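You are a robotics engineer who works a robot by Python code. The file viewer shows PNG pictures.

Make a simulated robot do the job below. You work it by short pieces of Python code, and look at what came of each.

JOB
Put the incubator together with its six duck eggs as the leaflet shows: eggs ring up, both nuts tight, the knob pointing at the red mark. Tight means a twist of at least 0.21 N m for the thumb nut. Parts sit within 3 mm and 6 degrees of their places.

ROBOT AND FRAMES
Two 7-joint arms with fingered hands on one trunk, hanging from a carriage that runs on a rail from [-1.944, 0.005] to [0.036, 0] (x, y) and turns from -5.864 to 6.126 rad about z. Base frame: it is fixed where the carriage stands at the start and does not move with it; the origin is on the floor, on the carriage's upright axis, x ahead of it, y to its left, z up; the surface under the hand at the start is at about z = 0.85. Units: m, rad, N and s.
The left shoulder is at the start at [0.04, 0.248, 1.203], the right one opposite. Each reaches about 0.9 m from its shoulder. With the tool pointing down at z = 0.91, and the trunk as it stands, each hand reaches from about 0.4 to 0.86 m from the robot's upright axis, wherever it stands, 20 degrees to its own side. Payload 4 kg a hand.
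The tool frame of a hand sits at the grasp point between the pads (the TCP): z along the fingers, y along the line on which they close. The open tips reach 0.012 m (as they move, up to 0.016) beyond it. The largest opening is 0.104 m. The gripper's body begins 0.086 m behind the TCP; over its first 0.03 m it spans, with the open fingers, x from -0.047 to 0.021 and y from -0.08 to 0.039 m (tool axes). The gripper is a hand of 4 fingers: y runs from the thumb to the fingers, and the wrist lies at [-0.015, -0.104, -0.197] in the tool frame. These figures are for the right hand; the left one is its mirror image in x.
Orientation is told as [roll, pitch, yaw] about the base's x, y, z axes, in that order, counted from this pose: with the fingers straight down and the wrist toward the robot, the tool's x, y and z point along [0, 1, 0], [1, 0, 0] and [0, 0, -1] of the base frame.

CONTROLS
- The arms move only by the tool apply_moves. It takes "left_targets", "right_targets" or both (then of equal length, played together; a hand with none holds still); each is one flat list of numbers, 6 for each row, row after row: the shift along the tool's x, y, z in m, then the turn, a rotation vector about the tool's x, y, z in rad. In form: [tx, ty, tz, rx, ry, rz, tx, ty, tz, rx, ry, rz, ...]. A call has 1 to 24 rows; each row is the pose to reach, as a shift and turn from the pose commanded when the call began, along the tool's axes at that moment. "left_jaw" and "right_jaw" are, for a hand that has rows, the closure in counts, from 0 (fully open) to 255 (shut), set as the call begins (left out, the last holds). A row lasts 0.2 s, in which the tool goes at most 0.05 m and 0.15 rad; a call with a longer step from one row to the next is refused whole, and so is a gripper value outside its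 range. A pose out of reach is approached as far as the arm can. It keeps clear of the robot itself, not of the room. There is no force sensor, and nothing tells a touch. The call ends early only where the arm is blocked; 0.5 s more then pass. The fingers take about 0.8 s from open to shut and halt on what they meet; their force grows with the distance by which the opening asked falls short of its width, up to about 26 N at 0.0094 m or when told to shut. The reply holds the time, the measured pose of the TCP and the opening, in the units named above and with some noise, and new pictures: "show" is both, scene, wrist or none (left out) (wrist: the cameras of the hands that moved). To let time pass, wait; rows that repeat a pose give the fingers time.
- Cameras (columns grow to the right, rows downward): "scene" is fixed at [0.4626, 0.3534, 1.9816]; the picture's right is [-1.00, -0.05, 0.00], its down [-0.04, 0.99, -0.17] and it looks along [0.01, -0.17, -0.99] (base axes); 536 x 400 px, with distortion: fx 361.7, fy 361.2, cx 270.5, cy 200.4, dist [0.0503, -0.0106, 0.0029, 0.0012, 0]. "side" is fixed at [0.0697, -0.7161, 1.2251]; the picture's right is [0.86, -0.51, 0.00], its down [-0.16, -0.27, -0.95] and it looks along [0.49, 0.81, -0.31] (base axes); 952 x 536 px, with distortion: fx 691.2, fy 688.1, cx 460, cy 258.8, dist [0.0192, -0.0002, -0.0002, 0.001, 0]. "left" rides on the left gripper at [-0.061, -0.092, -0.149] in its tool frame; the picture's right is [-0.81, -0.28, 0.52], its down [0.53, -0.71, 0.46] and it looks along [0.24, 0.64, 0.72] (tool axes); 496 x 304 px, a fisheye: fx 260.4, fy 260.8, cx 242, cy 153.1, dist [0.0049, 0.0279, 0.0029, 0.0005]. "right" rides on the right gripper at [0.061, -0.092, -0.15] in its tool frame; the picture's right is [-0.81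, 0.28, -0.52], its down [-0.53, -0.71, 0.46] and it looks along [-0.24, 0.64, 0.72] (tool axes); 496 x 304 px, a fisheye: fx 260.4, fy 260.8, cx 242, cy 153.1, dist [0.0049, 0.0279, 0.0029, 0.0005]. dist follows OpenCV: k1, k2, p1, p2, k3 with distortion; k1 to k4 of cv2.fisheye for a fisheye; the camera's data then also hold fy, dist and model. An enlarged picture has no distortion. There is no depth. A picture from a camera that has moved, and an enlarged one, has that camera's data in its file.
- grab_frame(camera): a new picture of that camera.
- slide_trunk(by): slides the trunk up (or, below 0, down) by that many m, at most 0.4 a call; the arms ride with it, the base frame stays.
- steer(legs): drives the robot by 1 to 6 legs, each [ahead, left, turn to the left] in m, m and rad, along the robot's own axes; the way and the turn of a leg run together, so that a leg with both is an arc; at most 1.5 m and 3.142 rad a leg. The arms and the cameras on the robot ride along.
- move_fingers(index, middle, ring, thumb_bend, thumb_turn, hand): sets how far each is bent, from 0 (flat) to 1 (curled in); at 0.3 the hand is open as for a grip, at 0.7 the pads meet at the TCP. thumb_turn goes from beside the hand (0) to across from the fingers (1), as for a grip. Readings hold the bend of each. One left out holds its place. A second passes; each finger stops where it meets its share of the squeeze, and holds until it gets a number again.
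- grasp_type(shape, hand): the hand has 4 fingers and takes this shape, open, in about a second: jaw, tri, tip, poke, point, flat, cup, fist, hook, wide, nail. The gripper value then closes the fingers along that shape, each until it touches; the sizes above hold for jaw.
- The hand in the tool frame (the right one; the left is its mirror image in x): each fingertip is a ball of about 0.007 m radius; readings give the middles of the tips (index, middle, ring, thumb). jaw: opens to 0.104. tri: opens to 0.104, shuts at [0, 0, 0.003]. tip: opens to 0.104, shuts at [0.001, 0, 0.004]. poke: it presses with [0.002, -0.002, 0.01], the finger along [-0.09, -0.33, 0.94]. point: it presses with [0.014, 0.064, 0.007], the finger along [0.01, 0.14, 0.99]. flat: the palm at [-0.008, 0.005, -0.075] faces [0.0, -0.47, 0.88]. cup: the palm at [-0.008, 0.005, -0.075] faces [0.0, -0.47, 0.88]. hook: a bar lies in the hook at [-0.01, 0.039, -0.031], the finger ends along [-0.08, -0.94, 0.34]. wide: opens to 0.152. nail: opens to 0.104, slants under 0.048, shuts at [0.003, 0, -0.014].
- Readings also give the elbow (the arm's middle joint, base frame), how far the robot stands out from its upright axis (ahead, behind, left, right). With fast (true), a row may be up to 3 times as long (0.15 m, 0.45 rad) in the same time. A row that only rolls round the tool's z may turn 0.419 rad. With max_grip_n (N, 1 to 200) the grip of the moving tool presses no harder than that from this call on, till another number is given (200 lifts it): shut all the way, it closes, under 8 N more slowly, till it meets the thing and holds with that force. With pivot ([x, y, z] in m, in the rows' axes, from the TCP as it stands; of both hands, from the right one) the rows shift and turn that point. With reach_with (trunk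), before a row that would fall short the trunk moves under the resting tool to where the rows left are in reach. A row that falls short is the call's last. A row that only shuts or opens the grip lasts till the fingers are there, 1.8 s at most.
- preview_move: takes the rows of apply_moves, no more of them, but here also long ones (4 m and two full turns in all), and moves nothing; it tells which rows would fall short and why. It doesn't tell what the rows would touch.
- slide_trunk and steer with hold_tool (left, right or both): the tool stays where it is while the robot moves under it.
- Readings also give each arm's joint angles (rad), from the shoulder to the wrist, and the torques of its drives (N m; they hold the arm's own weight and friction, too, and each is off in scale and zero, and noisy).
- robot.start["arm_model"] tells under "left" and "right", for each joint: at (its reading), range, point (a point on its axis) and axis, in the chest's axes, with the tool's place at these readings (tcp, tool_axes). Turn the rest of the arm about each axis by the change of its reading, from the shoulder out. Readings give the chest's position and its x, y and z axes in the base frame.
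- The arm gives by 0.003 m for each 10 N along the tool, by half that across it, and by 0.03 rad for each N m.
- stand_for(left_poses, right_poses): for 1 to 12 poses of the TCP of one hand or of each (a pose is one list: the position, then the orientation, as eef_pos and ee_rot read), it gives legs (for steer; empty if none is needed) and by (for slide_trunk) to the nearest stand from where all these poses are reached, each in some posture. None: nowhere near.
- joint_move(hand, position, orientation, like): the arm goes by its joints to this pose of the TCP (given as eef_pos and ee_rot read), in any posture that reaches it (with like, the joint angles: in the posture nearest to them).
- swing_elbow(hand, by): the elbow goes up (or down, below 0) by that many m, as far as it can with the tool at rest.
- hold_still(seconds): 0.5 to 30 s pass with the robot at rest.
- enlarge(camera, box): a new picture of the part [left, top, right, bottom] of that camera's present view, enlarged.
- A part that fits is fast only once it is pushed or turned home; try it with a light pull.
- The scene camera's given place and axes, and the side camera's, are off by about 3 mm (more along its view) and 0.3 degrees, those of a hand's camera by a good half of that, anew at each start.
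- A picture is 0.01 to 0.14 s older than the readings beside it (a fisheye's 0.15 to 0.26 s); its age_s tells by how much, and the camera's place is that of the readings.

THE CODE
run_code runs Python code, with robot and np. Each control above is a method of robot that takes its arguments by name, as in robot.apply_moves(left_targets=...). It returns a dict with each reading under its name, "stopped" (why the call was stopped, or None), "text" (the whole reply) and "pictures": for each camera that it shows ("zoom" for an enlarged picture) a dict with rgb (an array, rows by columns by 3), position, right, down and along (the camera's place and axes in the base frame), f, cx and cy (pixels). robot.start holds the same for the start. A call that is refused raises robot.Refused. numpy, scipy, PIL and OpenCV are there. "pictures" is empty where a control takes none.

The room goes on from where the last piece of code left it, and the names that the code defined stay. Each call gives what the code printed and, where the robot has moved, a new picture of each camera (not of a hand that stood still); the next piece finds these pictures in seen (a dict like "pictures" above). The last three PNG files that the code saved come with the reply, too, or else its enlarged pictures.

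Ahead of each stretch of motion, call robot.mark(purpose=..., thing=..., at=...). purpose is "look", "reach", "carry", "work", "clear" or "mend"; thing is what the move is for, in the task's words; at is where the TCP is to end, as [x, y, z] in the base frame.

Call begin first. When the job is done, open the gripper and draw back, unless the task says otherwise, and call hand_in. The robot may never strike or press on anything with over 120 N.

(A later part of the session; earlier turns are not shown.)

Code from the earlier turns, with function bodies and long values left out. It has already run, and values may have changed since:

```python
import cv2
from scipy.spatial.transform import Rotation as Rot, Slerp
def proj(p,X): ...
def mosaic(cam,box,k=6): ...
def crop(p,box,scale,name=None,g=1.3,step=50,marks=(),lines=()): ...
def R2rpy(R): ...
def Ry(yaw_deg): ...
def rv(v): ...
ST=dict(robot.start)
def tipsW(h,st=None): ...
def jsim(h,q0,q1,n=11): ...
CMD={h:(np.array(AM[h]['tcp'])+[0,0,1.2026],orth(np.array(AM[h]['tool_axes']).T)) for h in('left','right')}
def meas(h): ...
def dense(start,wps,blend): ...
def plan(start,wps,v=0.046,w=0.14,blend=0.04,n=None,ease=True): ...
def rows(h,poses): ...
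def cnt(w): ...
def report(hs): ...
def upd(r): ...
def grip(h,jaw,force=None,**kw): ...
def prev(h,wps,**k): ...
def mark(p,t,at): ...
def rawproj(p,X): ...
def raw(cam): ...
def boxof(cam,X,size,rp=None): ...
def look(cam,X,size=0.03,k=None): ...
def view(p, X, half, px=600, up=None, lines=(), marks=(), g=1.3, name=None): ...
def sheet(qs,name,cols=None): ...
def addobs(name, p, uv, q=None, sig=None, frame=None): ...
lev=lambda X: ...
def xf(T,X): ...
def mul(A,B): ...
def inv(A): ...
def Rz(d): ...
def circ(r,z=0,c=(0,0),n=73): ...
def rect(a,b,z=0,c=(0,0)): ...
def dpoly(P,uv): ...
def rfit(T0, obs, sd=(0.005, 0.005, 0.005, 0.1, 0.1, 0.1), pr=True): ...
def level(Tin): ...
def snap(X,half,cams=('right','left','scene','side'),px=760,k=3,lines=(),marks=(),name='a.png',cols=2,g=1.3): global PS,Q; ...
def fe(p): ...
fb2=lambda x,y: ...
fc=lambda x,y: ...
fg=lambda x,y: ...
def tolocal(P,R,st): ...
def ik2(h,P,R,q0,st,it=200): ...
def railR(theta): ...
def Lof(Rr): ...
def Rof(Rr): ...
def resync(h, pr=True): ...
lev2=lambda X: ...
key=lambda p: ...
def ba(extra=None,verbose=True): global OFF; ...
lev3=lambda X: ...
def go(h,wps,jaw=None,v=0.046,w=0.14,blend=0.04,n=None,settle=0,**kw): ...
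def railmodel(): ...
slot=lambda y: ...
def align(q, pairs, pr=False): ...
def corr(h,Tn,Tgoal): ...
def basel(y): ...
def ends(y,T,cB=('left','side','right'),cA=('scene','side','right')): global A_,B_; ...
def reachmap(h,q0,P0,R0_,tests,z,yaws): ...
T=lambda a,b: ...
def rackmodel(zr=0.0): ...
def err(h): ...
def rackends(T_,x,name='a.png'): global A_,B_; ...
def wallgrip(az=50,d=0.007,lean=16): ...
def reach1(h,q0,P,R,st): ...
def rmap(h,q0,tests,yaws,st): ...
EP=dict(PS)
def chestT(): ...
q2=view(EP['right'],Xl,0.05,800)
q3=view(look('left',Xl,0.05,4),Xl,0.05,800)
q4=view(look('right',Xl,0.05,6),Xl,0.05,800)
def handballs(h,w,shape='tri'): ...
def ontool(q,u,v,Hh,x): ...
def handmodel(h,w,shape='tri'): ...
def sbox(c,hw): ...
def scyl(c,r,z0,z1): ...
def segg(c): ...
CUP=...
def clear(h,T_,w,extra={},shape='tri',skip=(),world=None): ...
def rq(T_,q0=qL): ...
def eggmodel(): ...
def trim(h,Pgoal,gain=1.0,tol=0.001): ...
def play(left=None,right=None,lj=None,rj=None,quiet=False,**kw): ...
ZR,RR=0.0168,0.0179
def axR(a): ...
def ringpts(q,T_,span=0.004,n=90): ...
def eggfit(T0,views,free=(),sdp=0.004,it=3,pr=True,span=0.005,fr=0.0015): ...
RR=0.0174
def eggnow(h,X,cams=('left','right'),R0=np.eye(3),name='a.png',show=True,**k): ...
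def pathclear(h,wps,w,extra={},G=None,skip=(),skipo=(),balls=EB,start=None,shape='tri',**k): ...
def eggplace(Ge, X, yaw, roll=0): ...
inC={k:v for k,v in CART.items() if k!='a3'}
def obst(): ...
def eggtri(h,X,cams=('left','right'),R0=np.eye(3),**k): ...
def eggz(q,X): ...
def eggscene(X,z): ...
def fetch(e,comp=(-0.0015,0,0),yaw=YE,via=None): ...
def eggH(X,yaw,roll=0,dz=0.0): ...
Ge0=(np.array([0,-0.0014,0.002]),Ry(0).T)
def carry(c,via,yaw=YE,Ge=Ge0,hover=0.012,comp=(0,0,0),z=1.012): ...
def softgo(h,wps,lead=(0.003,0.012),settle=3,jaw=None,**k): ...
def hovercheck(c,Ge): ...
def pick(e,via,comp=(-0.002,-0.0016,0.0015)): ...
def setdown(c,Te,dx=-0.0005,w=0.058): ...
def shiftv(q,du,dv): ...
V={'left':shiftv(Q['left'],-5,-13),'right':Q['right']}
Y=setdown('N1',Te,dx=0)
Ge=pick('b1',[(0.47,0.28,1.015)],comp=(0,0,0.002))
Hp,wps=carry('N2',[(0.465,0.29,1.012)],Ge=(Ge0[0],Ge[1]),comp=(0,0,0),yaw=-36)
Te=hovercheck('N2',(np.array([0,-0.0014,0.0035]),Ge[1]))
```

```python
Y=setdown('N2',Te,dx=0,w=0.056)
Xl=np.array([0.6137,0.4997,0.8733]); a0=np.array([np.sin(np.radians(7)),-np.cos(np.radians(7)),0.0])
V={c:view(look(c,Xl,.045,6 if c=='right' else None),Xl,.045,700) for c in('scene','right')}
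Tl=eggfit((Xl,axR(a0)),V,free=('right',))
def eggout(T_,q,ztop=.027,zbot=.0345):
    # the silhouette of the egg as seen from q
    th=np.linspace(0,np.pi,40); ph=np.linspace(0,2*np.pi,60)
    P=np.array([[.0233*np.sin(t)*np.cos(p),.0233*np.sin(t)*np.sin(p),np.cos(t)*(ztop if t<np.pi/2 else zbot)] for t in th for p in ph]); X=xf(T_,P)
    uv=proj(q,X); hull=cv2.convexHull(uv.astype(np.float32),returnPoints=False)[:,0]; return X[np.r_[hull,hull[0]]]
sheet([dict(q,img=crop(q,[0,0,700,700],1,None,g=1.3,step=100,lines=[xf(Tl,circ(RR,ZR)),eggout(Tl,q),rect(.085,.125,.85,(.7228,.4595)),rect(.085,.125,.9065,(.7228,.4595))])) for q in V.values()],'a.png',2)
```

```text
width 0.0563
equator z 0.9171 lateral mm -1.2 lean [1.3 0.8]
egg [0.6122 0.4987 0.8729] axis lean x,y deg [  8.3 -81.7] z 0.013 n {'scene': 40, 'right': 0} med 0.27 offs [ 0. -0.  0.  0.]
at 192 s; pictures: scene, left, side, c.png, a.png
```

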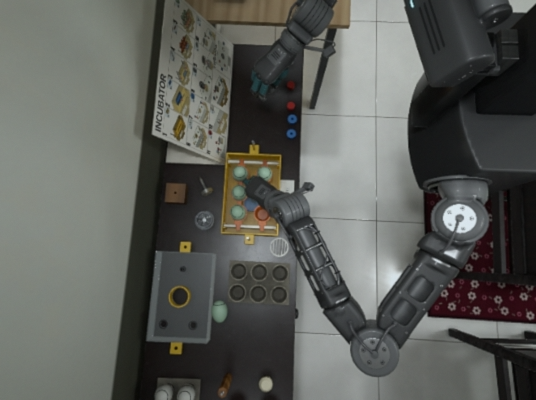

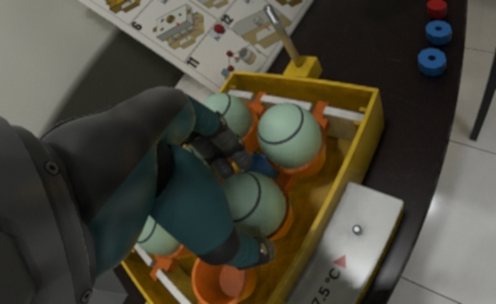

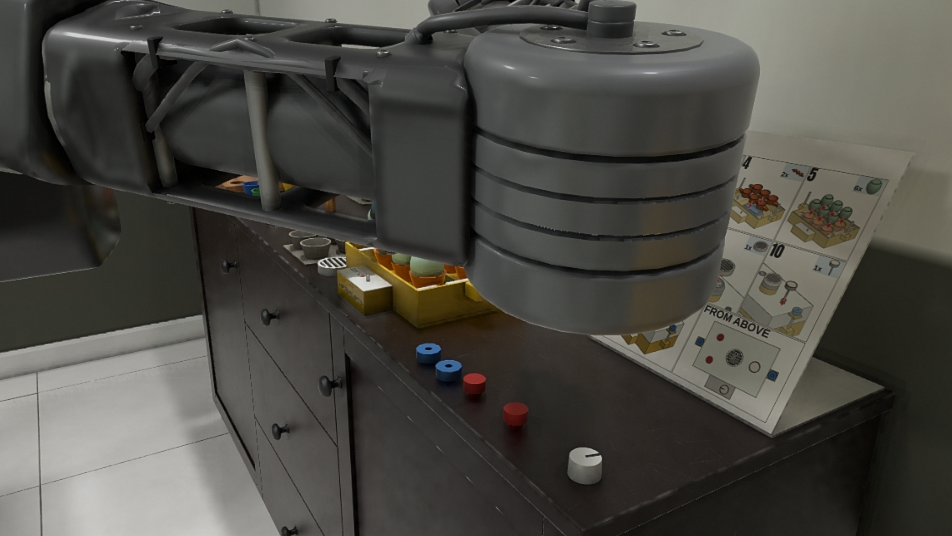

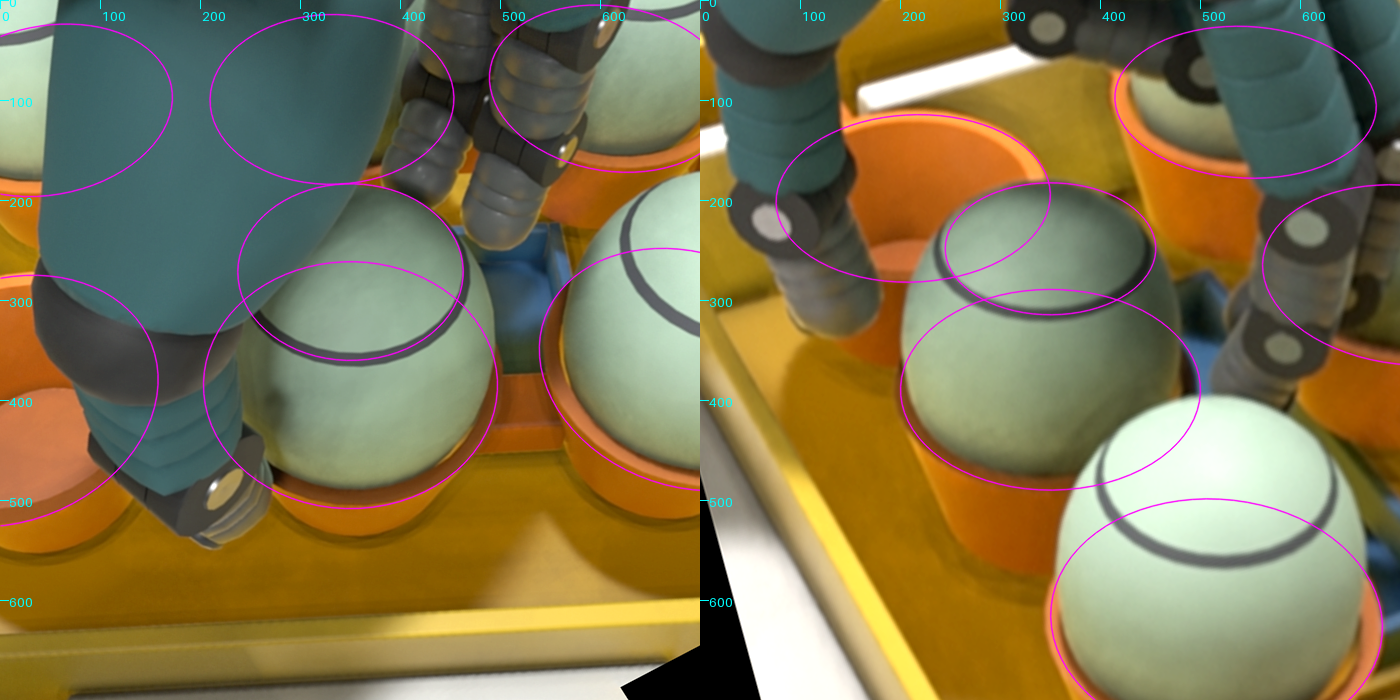

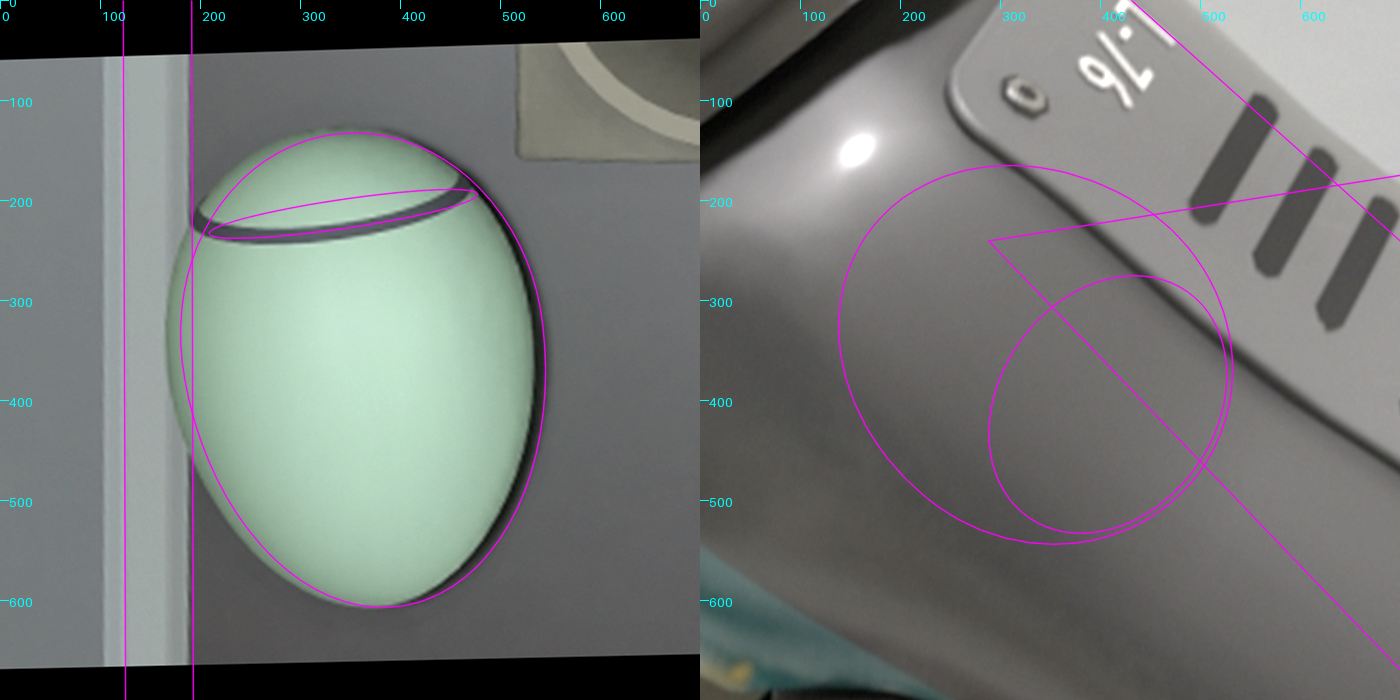

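```python
a0=np.array([np.sin(np.radians(7)),-np.cos(np.radians(7)),0.08])
Tl=eggfit((np.array([0.6138,0.4988,0.8733]),axR(a0)),{'scene':V['scene'],'r':q4,'l':q3,'r2':q2},free=('r','l','r2'))
print(Tl[1][:,2])
sheet([dict(q,img=crop(q,[0,0,q['rgb'].shape[1],q['rgb'].shape[0]],1,None,g=1.3,step=100,lines=[xf(Tl,circ(RR,ZR)),eggout(Tl,q)])) for q in (view(EP['scene'],Xl,.05,800),q4)],'a.png',2)
u=-Tl[1][:,2]; az=np.degrees(np.arctan2(u[1],u[0])); print(az)
for yaw in(az,az-180):
  for roll in(0,10,20,30,-10,-20,-30):
    T_=eggH(Tl[0]+0.0037*u,yaw,roll); print(round(yaw),roll,clear('left',T_,0.078,obst()),rq(T_,ST['left_joint angles']))
```

```text
egg [0.6144 0.4962 0.8733] axis lean x,y deg [  5.8 -79.4] z 0.154 n {'scene': 40, 'r': 40, 'l': 43, 'r2': 20} med 0.02 offs [ 0.   0.   2.4  1.8 -2.7 -0.3  1.  -1.5]
[ 0.1012 -0.9829  0.1536]
95.87727134611502
96 0 (7.8, 'lid') (0, [1.12, 0.92, -1.24, 1.31, 0.74, -1.76, 2.01])
96 10 (10.4, 'lid') (0, [1.05, 1.01, -1.21, 1.48, 0.68, -1.67, 2.16])
96 20 (10.5, 'lid') (0, [0.97, 1.09, -1.19, 1.61, 0.59, -1.57, 2.33])
96 30 (10.0, 'table') (0, [0.89, 1.15, -1.17, 1.71, 0.47, -1.47, 2.5])
96 -10 (1.8, 'lid') (0, [1.19, 0.81, -1.29, 1.11, 0.78, -1.83, 1.84])
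96 -20 (-4.8, 'lid') (0, [1.25, 0.67, -1.34, 0.84, 0.8, -1.88, 1.66])
96 -30 (-10.8, 'lid') (0, [1.32, 0.42, -1.43, 0.35, 0.8, -1.84, 1.4])
-84 0 (-2.2, 'lid') (0, [1.24, 0.85, -1.3, 0.58, 2.07, -1.55, -1.82])
-84 10 (-8.0, 'lid') (18, [1.34, 0.57, -1.26, 0.06, 1.9, -1.79, -1.92])
-84 20 (-13.2, 'lid') (47, [1.3, 0.68, -1.24, 0.31, 1.9, -1.86, -1.69])
-84 30 (-17.8, 'lid') (70, [1.27, 0.71, -1.23, 0.42, 1.9, -1.9, -1.55])
-84 -10 (2.2, 'lid') (0, [1.16, 1.04, -1.28, 0.9, 2.13, -1.33, -1.83])
-84 -20 (2.5, 'lid') (0, [1.1, 1.18, -1.27, 1.11, 2.2, -1.13, -1.92])
-84 -30 (2.8, 'carton') (0, [1.03, 1.28, -1.29, 1.26, 2.3, -0.92, -2.06])
at 192 s; pictures: a.png
```

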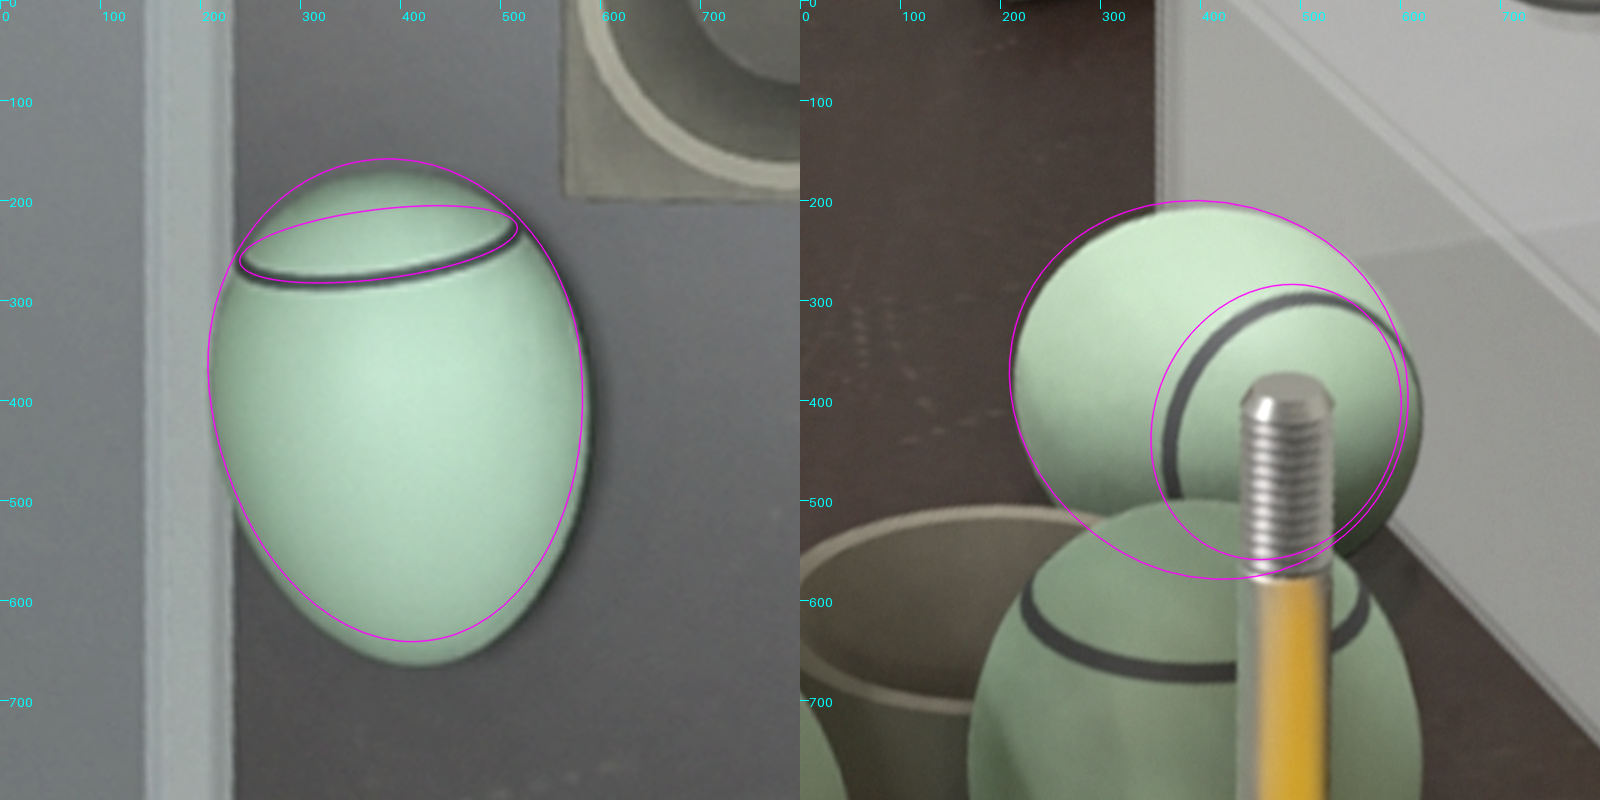

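```python
a=Tl[1][:,2]; rc=Tl[0]+ZR*a; mid=rc-0.0225*a; print(mid)
def poleH(mid,a,roll):
    y=-a; x=np.cross(y,[0,0,-1.]); x/=np.linalg.norm(x); R=np.stack([x,y,np.cross(x,y)],1)@rv([0,-np.radians(roll),0])
    return (mid-0.0033*R[:,2]-0.0003*y,R)
H1=poleH(mid,a,15); print(H1[0],np.degrees(R2rpy(H1[1])))
def slie(c,a): 
    return lambda X:np.min([np.linalg.norm(X-(c+t*a),axis=1)-r for t,r in((0.004,.0233),(.010,.021),(-.004,.022),(-.013,.018))],0)
P,R=CMD['left']
pre=(H1[0]-0.05*H1[1][:,2],H1[1])
wps=[(np.array([P[0],P[1],1.0]),R),(np.array([0.52,0.29,1.035]),Ry(15)),(H1[0]-0.11*H1[1][:,2],H1[1]),pre]
pathclear('left',wps[:1],0.056,obst(),skip=('base',))
pathclear('left',wps[1:]+[H1],0.078,{**obst(),'it':slie(mid,a)},skip=('base',),start=wps[0])
prev('left',wps+[H1])
```

```text
[0.6138 0.5018 0.8725]
[0.613  0.502  0.8757] [-15.       8.8369  95.8773]
clear hand (4.5, 'N2', 0) load None of 10
clear hand (4.5, 'table', 58) load None of 59
22 every row is in reach
left fingertips at the last pose, as now bent (base frame): [[0.619, 0.537, 0.869], [0.602, 0.535, 0.864], [0.574, 0.498, 0.924], [0.617, 0.466, 0.878]]
at 192 s; pictures: scene, side
```

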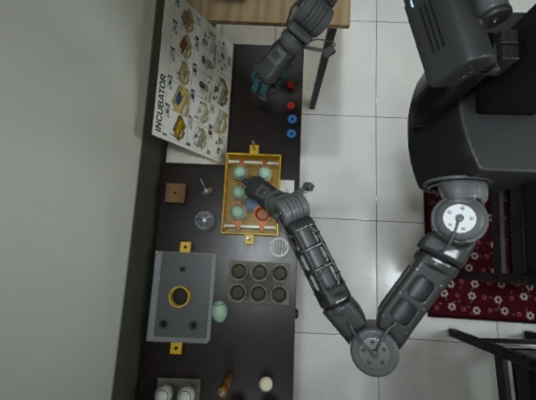

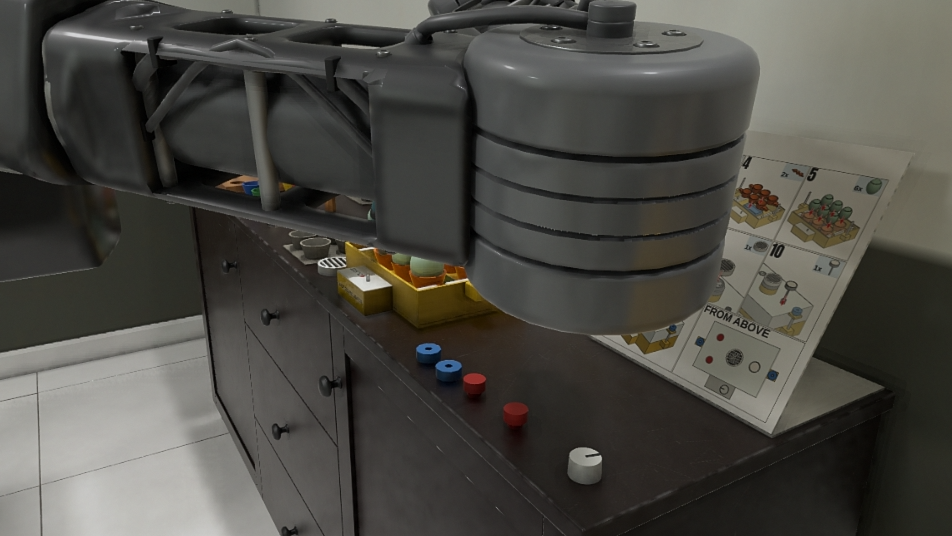

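```python
go('left',[(np.array([P[0],P[1],0.975]),R)],v=0.04,quiet=True)
mark('reach','egg',H1[0])
pre=(H1[0]-0.022*H1[1][:,2],H1[1])
wps=[(np.array([P[0],P[1]+0.02,1.02]),R),(np.array([0.52,0.29,1.035]),Ry(15)),(H1[0]-0.11*H1[1][:,2],H1[1]),pre]
go('left',wps,jaw=cnt(0.077),v=0.046,w=0.145,settle=3)
Tlg=(rc-0.0183*a,Tl[1])
snap(mid,0.06,cams=('left','right','scene'),k=5,px=620,cols=3,lines=[xf(Tl,circ(RR,ZR))],marks=list(tipsW('left')[[0,1,3]])+[mid+0.031*a,mid-0.031*a])
```

```text
left t 197.6 P [0.6107 0.5062 0.8973] rpy [-15.1   8.8  96. ] err mm [3.7 1.6 0.6] deg [ 0.08 -0.12  0.11] w 0.0773 q [1.154, 1.152, -1.318, 1.566, 0.86, -1.51, 2.238]
   tips [[-0.0094, 0.0445, 0.004], [0.0089, 0.0456, 0.0035], [0.0246, -0.007, -0.0553], [0.0002, -0.0474, 0.0032]] bend [0.4, 0.4, 0.95, 0.4, 0.99] tq [12.87, 5.31, 8.77, 0.77, -0.58, 0.05, -0.04]
at 198 s; pictures: scene, left, side, a.png
```

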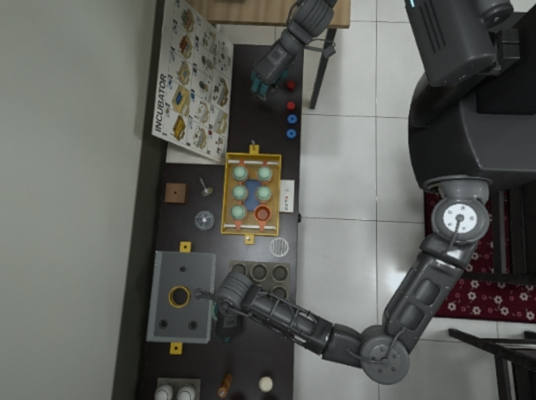

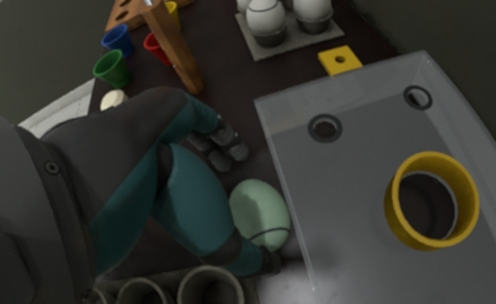

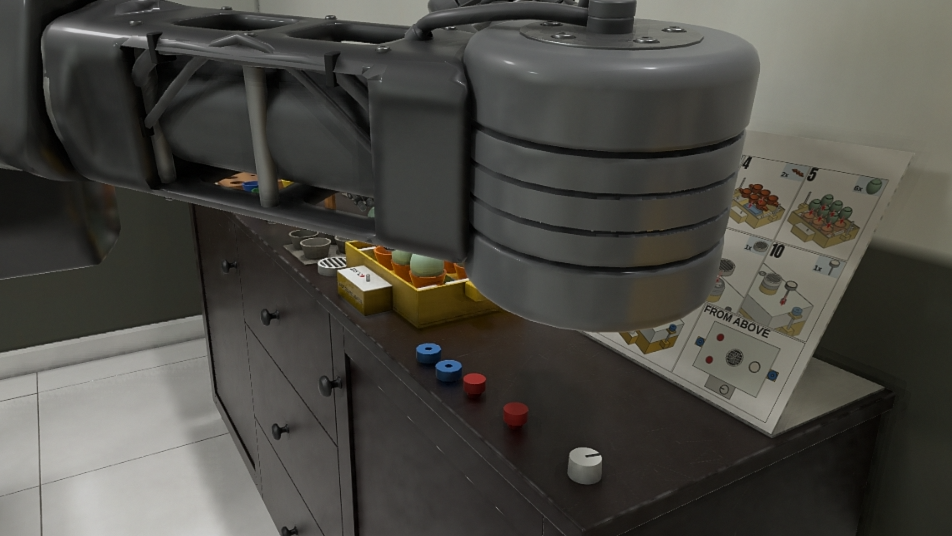

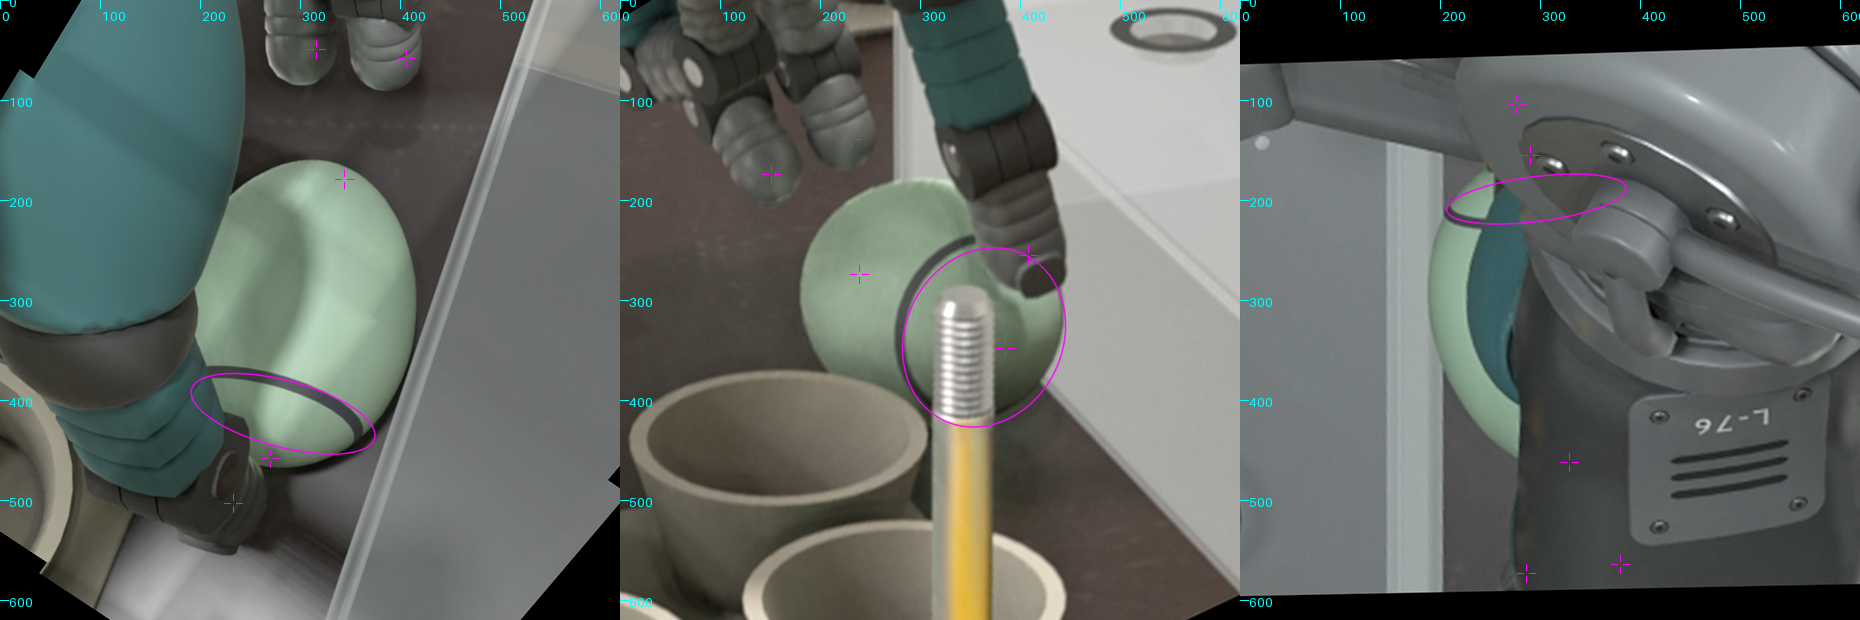

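```python
L4=mosaic('left',[240,30,495,303],4)
go('left',[(H1[0]-0.75*err('left')+[0,0,0.0005],H1[1])],v=0.01,quiet=True)
trim('left',H1[0],gain=0.7,tol=0.0025)
grip('left',255,7)
snap(mid,0.06,cams=('left','right'),k=5,px=700,cols=2,lines=[xf(Tl,circ(RR,ZR))],marks=list(tipsW('left')[[0,1,3]]))
```

```text
trim [-3.2 -1.6  0.9] -> [-0.1 -1.6  0. ]
left t 200.6 P [0.6126 0.5007 0.8755] rpy [-15.1   8.8  96. ] err mm [ 0.2 -1.2  0.5] deg [ 0.08 -0.12  0.11] w 0.0596 q [1.122, 1.124, -1.325, 1.534, 0.84, -1.478, 2.255]
   tips [[-0.0088, 0.0346, 0.0044], [0.0092, 0.0359, 0.0041], [0.0246, -0.007, -0.0553], [-0.0001, -0.0396, 0.003]] bend [0.49, 0.47, 0.95, 0.46, 0.99] tq [12.95, 4.31, 8.01, 1.04, -0.58, 0.07, -0.08]
at 201 s; pictures: scene, left, side, a.png
```

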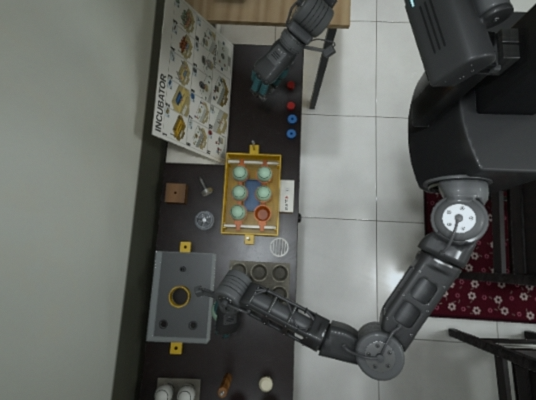

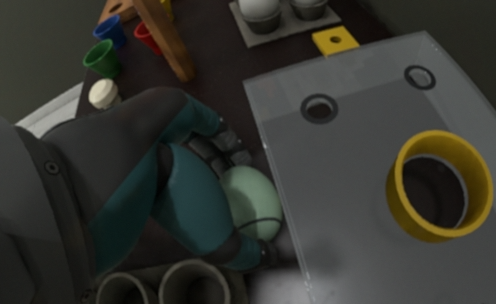

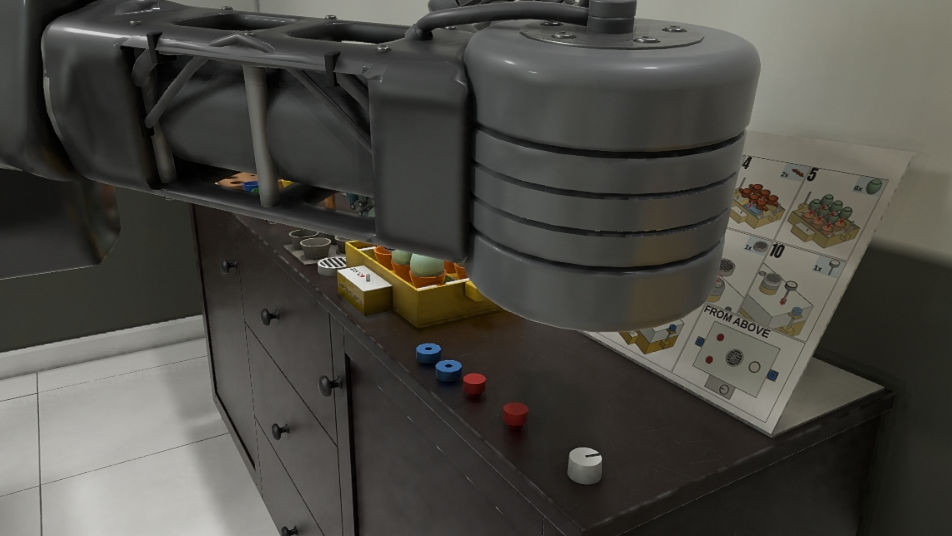

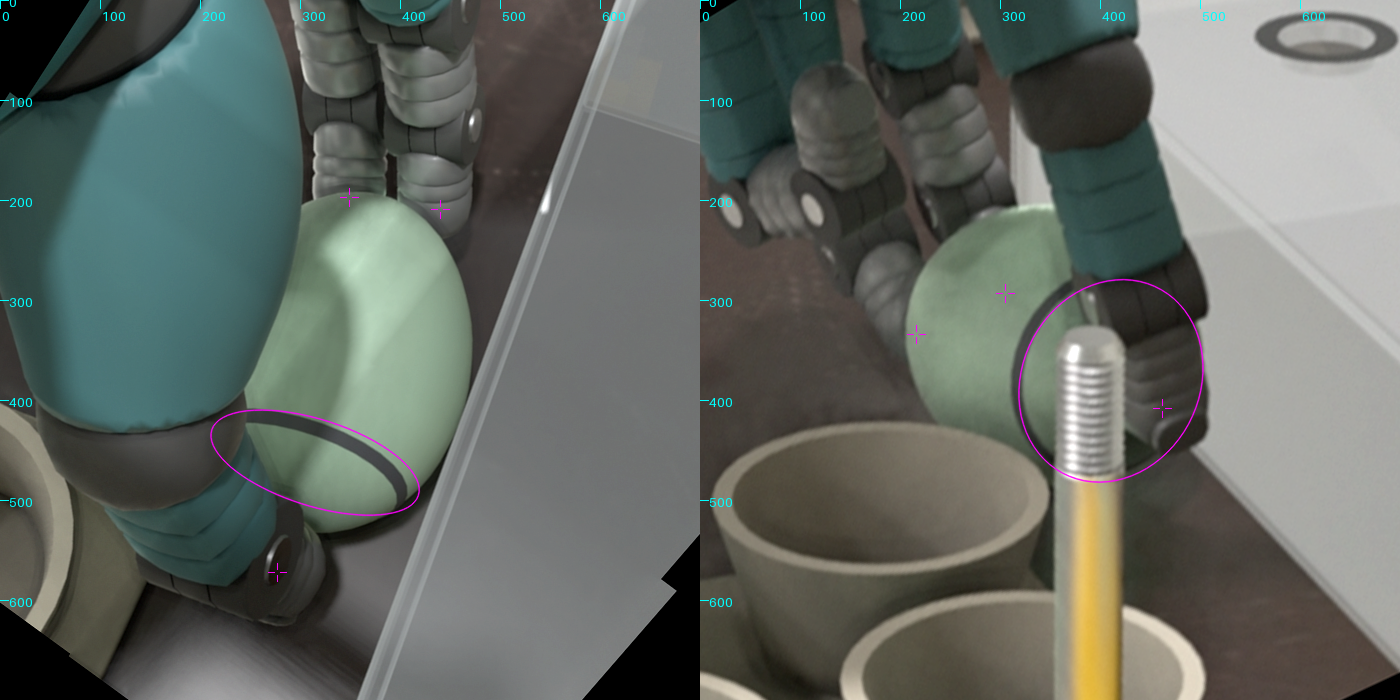

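```python
P,R=CMD['left']; dmove=np.array([-0.054,0.033,0])
mark('carry','egg',P+dmove)
p=[(P+dmove*f+[0,0,z],R) for f,z in((0.0,0.001),(0.06,0.003),(0.25,0.004),(0.5,0.004),(0.75,0.004),(0.93,0.003),(1,0.0015),(1,0.0),(1,0.0),(1,0.0))]
play(left=p)
mid2=mid+dmove
V={c:view(look(c,mid2,.05,5),mid2,.05,700) for c in('left','right')}
T2=eggfit((Tl[0]+dmove,Tl[1]),V,free=('left','right'),fr=0.001); print(T2[1][:,2], xf(T2,[0,0,ZR])-rc-dmove)
sheet([dict(q,img=crop(q,[0,0,700,700],1,None,g=1.3,step=100,lines=[xf(T2,circ(RR,ZR))],marks=list(tipsW('left')[[0,1,3]]))) for q in V.values()],'a.png',2)
```

```text
left t 202.8 P [0.558  0.5357 0.8747] rpy [-15.    8.8  96. ] err mm [-0.4  0.8 -0.3] deg [ 0.07 -0.    0.09] w 0.0558 q [1.058, 1.311, -1.312, 1.696, 0.86, -1.424, 2.269]
   tips [[-0.0088, 0.0346, 0.0044], [0.0088, 0.0351, 0.004], [0.0256, -0.0037, -0.0643], [-0.0008, -0.0357, 0.0026]] bend [0.49, 0.48, 1.0, 0.48, 0.99] tq [10.84, 5.62, 8.36, 0.4, -0.62, 0.13, -0.04]
egg [0.558  0.5277 0.8761] axis lean x,y deg [  6.6 -78.2] z 0.169 n {'left': 27, 'right': 33} med 0.02 offs [-0.7 -0.2  0.6 -0.2]
[ 0.1146 -0.979   0.1688] [-0.0021 -0.0015  0.0031]
at 203 s; pictures: scene, left, side, a.png
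```

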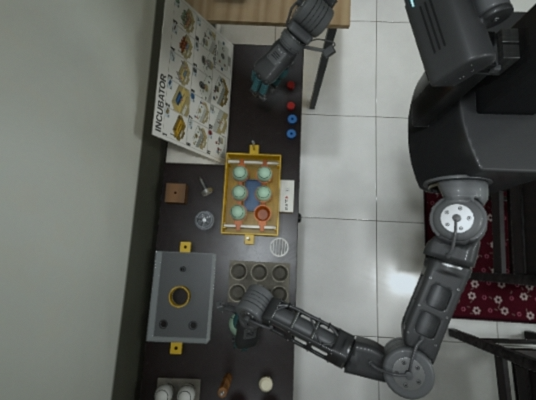

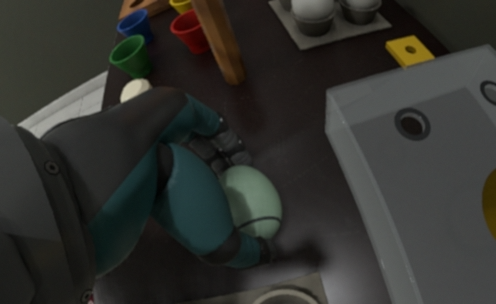

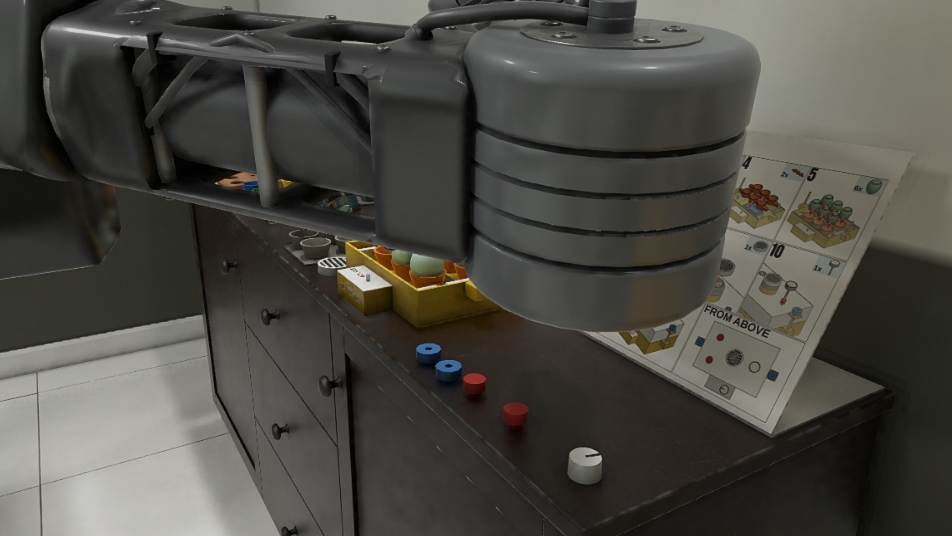

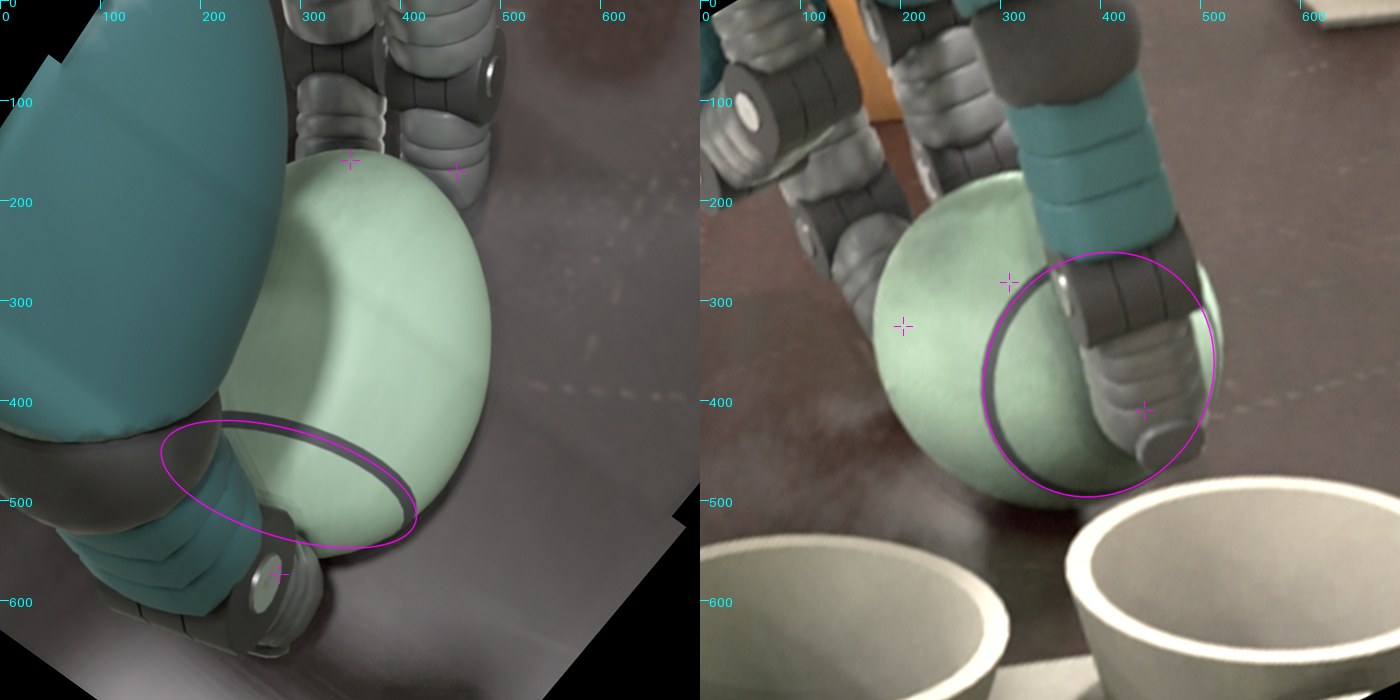

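```python
grip('left',cnt(0.076))
V={c:view(look(c,mid2,.05,5),mid2,.05,700) for c in('left','right')}
T3=eggfit(T2,V,free=('left','right'),fr=0.001); print(T3[1][:,2], xf(T3,[0,0,ZR])-xf(T2,[0,0,ZR]))
sheet([dict(q,img=crop(q,[0,0,700,700],1,None,g=1.3,step=100,lines=[xf(T3,circ(RR,ZR))],marks=list(tipsW('left')[[0,1,3]]))) for q in V.values()],'a.png',2)
```

```text
left t 204.1 P [0.5581 0.5357 0.8748] rpy [-15.1   8.8  96. ] err mm [-0.3  0.8 -0.2] deg [ 0.08 -0.12  0.11] w 0.0771 q [1.058, 1.311, -1.312, 1.696, 0.86, -1.424, 2.269]
   tips [[-0.0092, 0.0449, 0.0038], [0.0086, 0.0447, 0.0042], [0.0248, -0.0072, -0.0563], [-0.0008, -0.0461, 0.0027]] bend [0.4, 0.41, 0.95, 0.4, 0.99] tq [10.86, 6.25, 8.13, 0.46, -0.53, -0.02, -0.05]
egg [0.5581 0.5273 0.8763] axis lean x,y deg [  6.4 -78.4] z 0.168 n {'left': 27, 'right': 34} med 0.03 offs [-0.6 -0.4  0.8  0.1]
[ 0.1107 -0.9795  0.1682] [-0.     -0.0004  0.0001]
at 204 s; pictures: scene, left, side, a.png
```

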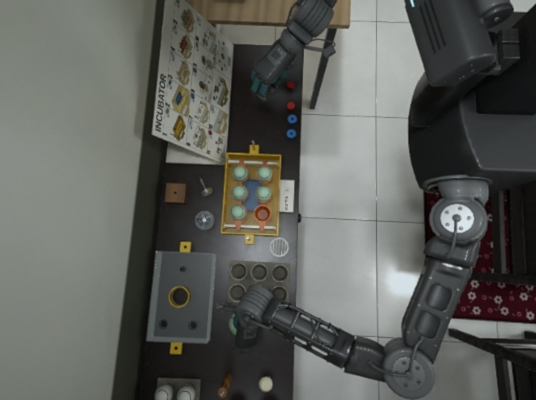

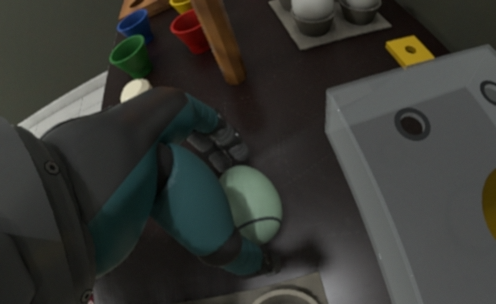

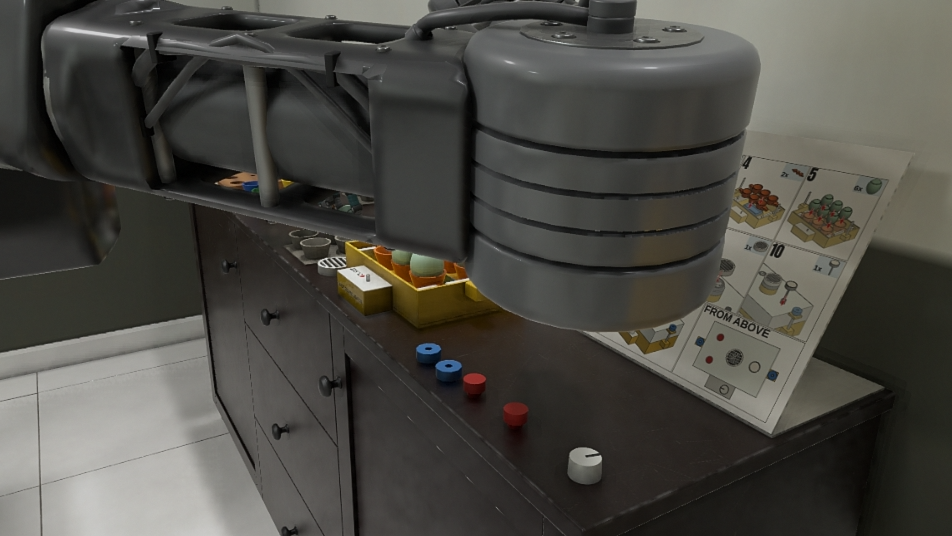

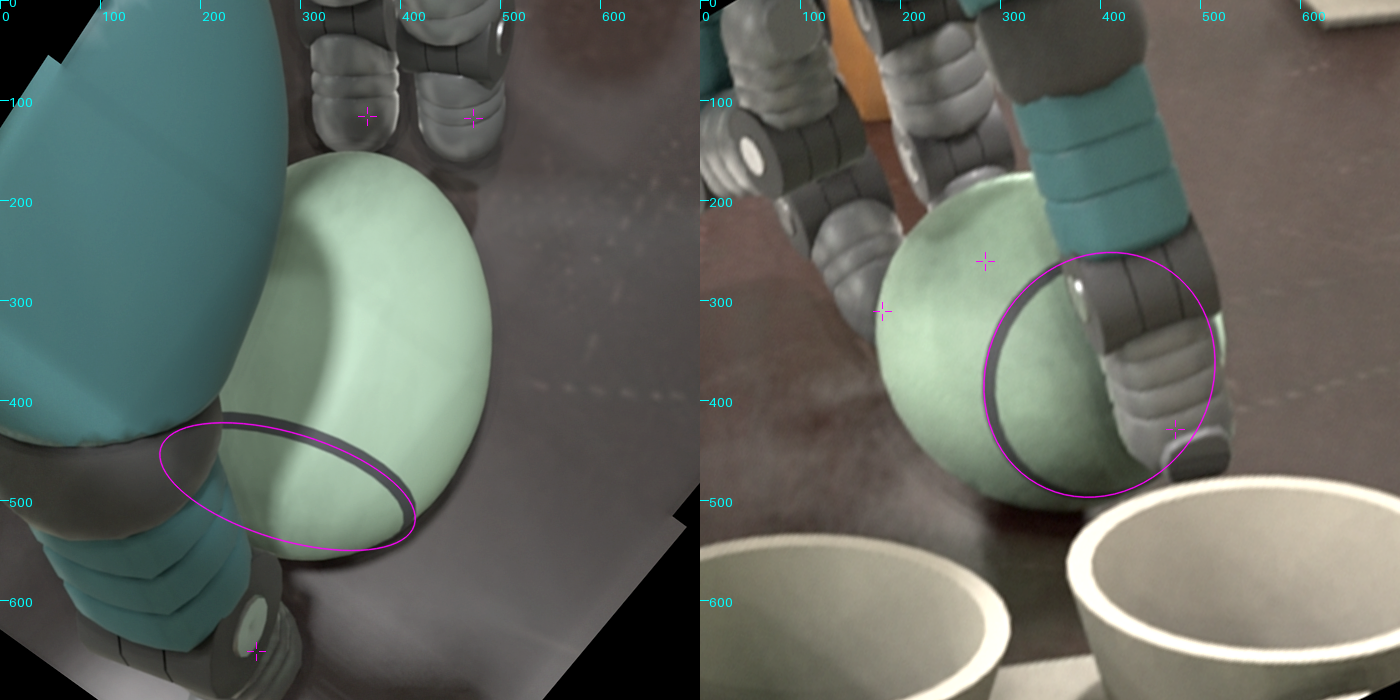

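```python
def sideH(rc,a,beta=42,ax=0.0203,low=0.001):
    y=np.cross(-a,[0,0,1.]); y/=np.linalg.norm(y)
    dn=np.cross(y,a); dn*=-np.sign(dn[2])
    z=np.cos(np.radians(beta))*(-a)+np.sin(np.radians(beta))*dn
    R=np.stack([np.cross(y,z),y,z],1); C=rc-ax*a+low*dn
    return (C-0.0036*z+0.0012*y,R)
a2=T3[1][:,2]; rc2=np.array([0.5608,0.5133,0.8762]); mid2=rc2-0.0225*a2
H2=sideH(rc2,a2); print(H2[0],np.degrees(R2rpy(H2[1])))
P,R=CMD['left']
pre=(H2[0]-0.025*H2[1][:,2],H2[1])
Rm=Slerp([0,1],Rot.from_matrix([R,H2[1]]))
wps=[(P-0.022*R[:,2],R),(mid2+[-0.005,-0.012,0.045],Rm(0.45).as_matrix()),(H2[0]-0.045*H2[1][:,2],Rm(0.9).as_matrix()),pre]
ex={**obst(),'it':slie(mid2,a2)}
pathclear('left',wps,0.077,ex,skip=('base','table'),blend=0.015)
pathclear('left',[H2],0.062,ex,skip=('base',),start=pre)
prev('left',wps+[H2],blend=0.015)
```

```text
[0.56   0.5309 0.8746] [38.3194  0.      6.4469]
clear hand (6.8, 'it', 0) load None of 40
clear hand (5.5, 'it', 2) load None of 3
16 every row is in reach
left fingertips at the last pose, as now bent (base frame): [[0.605, 0.531, 0.866], [0.604, 0.545, 0.877], [0.555, 0.515, 0.934], [0.514, 0.527, 0.872]]
at 204 s; pictures: scene, side
```

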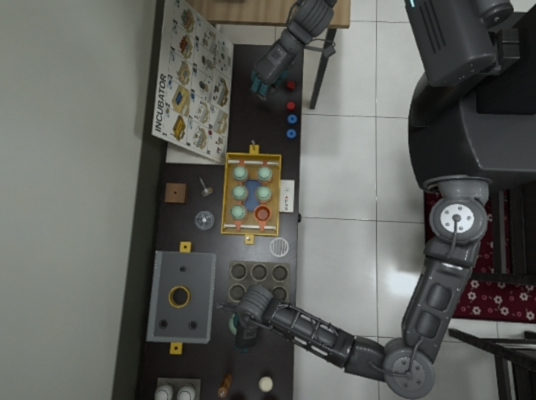

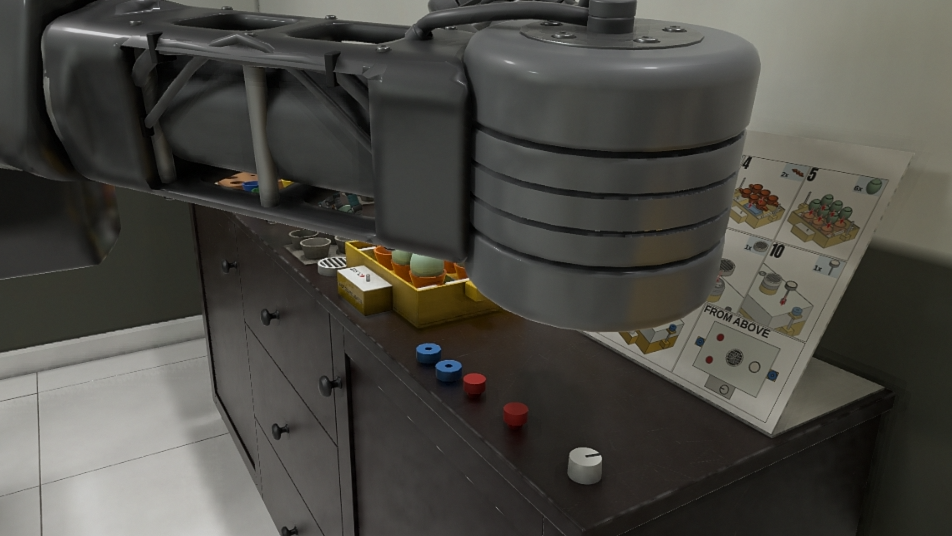

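```python
mark('reach','egg',H2[0])
go('left',wps,blend=0.015,w=0.145,settle=3)
V={c:view(look(c,mid2,.05,5 if c!='scene' else None),mid2,.05,620) for c in('left','right','scene')}
T4=eggfit((rc2-ZR*a2,T3[1]),V,free=('left','right'),fr=0.0015); print(T4[1][:,2], xf(T4,[0,0,ZR]))
sheet([dict(q,img=crop(q,[0,0,620,620],1,None,g=1.3,step=100,lines=[xf(T4,circ(RR,ZR)),eggout((T4[0]-0.0015*T4[1][:,2],T4[1]),q,.027,.0355)],marks=list(tipsW('left')[[0,1,3]]))) for q in V.values()],'a.png',3)
```

```text
left t 207.8 P [0.5622 0.5159 0.894 ] rpy [38.1  0.   6.5] err mm [ 0.4  0.4 -0.2] deg [-0.22 -0.02  0.03] w 0.0771 q [1.182, 1.314, -1.524, 1.874, 0.438, -1.25, 0.764]
   tips [[-0.0092, 0.0449, 0.0038], [0.0086, 0.0447, 0.0042], [0.0248, -0.0072, -0.0563], [-0.0008, -0.0461, 0.0027]] bend [0.4, 0.41, 0.95, 0.4, 0.99] tq [9.86, 4.3, 8.67, 1.04, -0.71, 0.08, 0.01]
egg [0.56   0.5296 0.8746] axis lean x,y deg [  5.6 -79.6] z 0.153 n {'left': 47, 'right': 55, 'scene': 21} med 0.03 offs [-0.4 -0.3  0.  -0.5 -0.  -0. ]
[ 0.0968 -0.9835  0.1527] [0.5617 0.5131 0.8772]
at 208 s; pictures: scene, left, side, a.png
```

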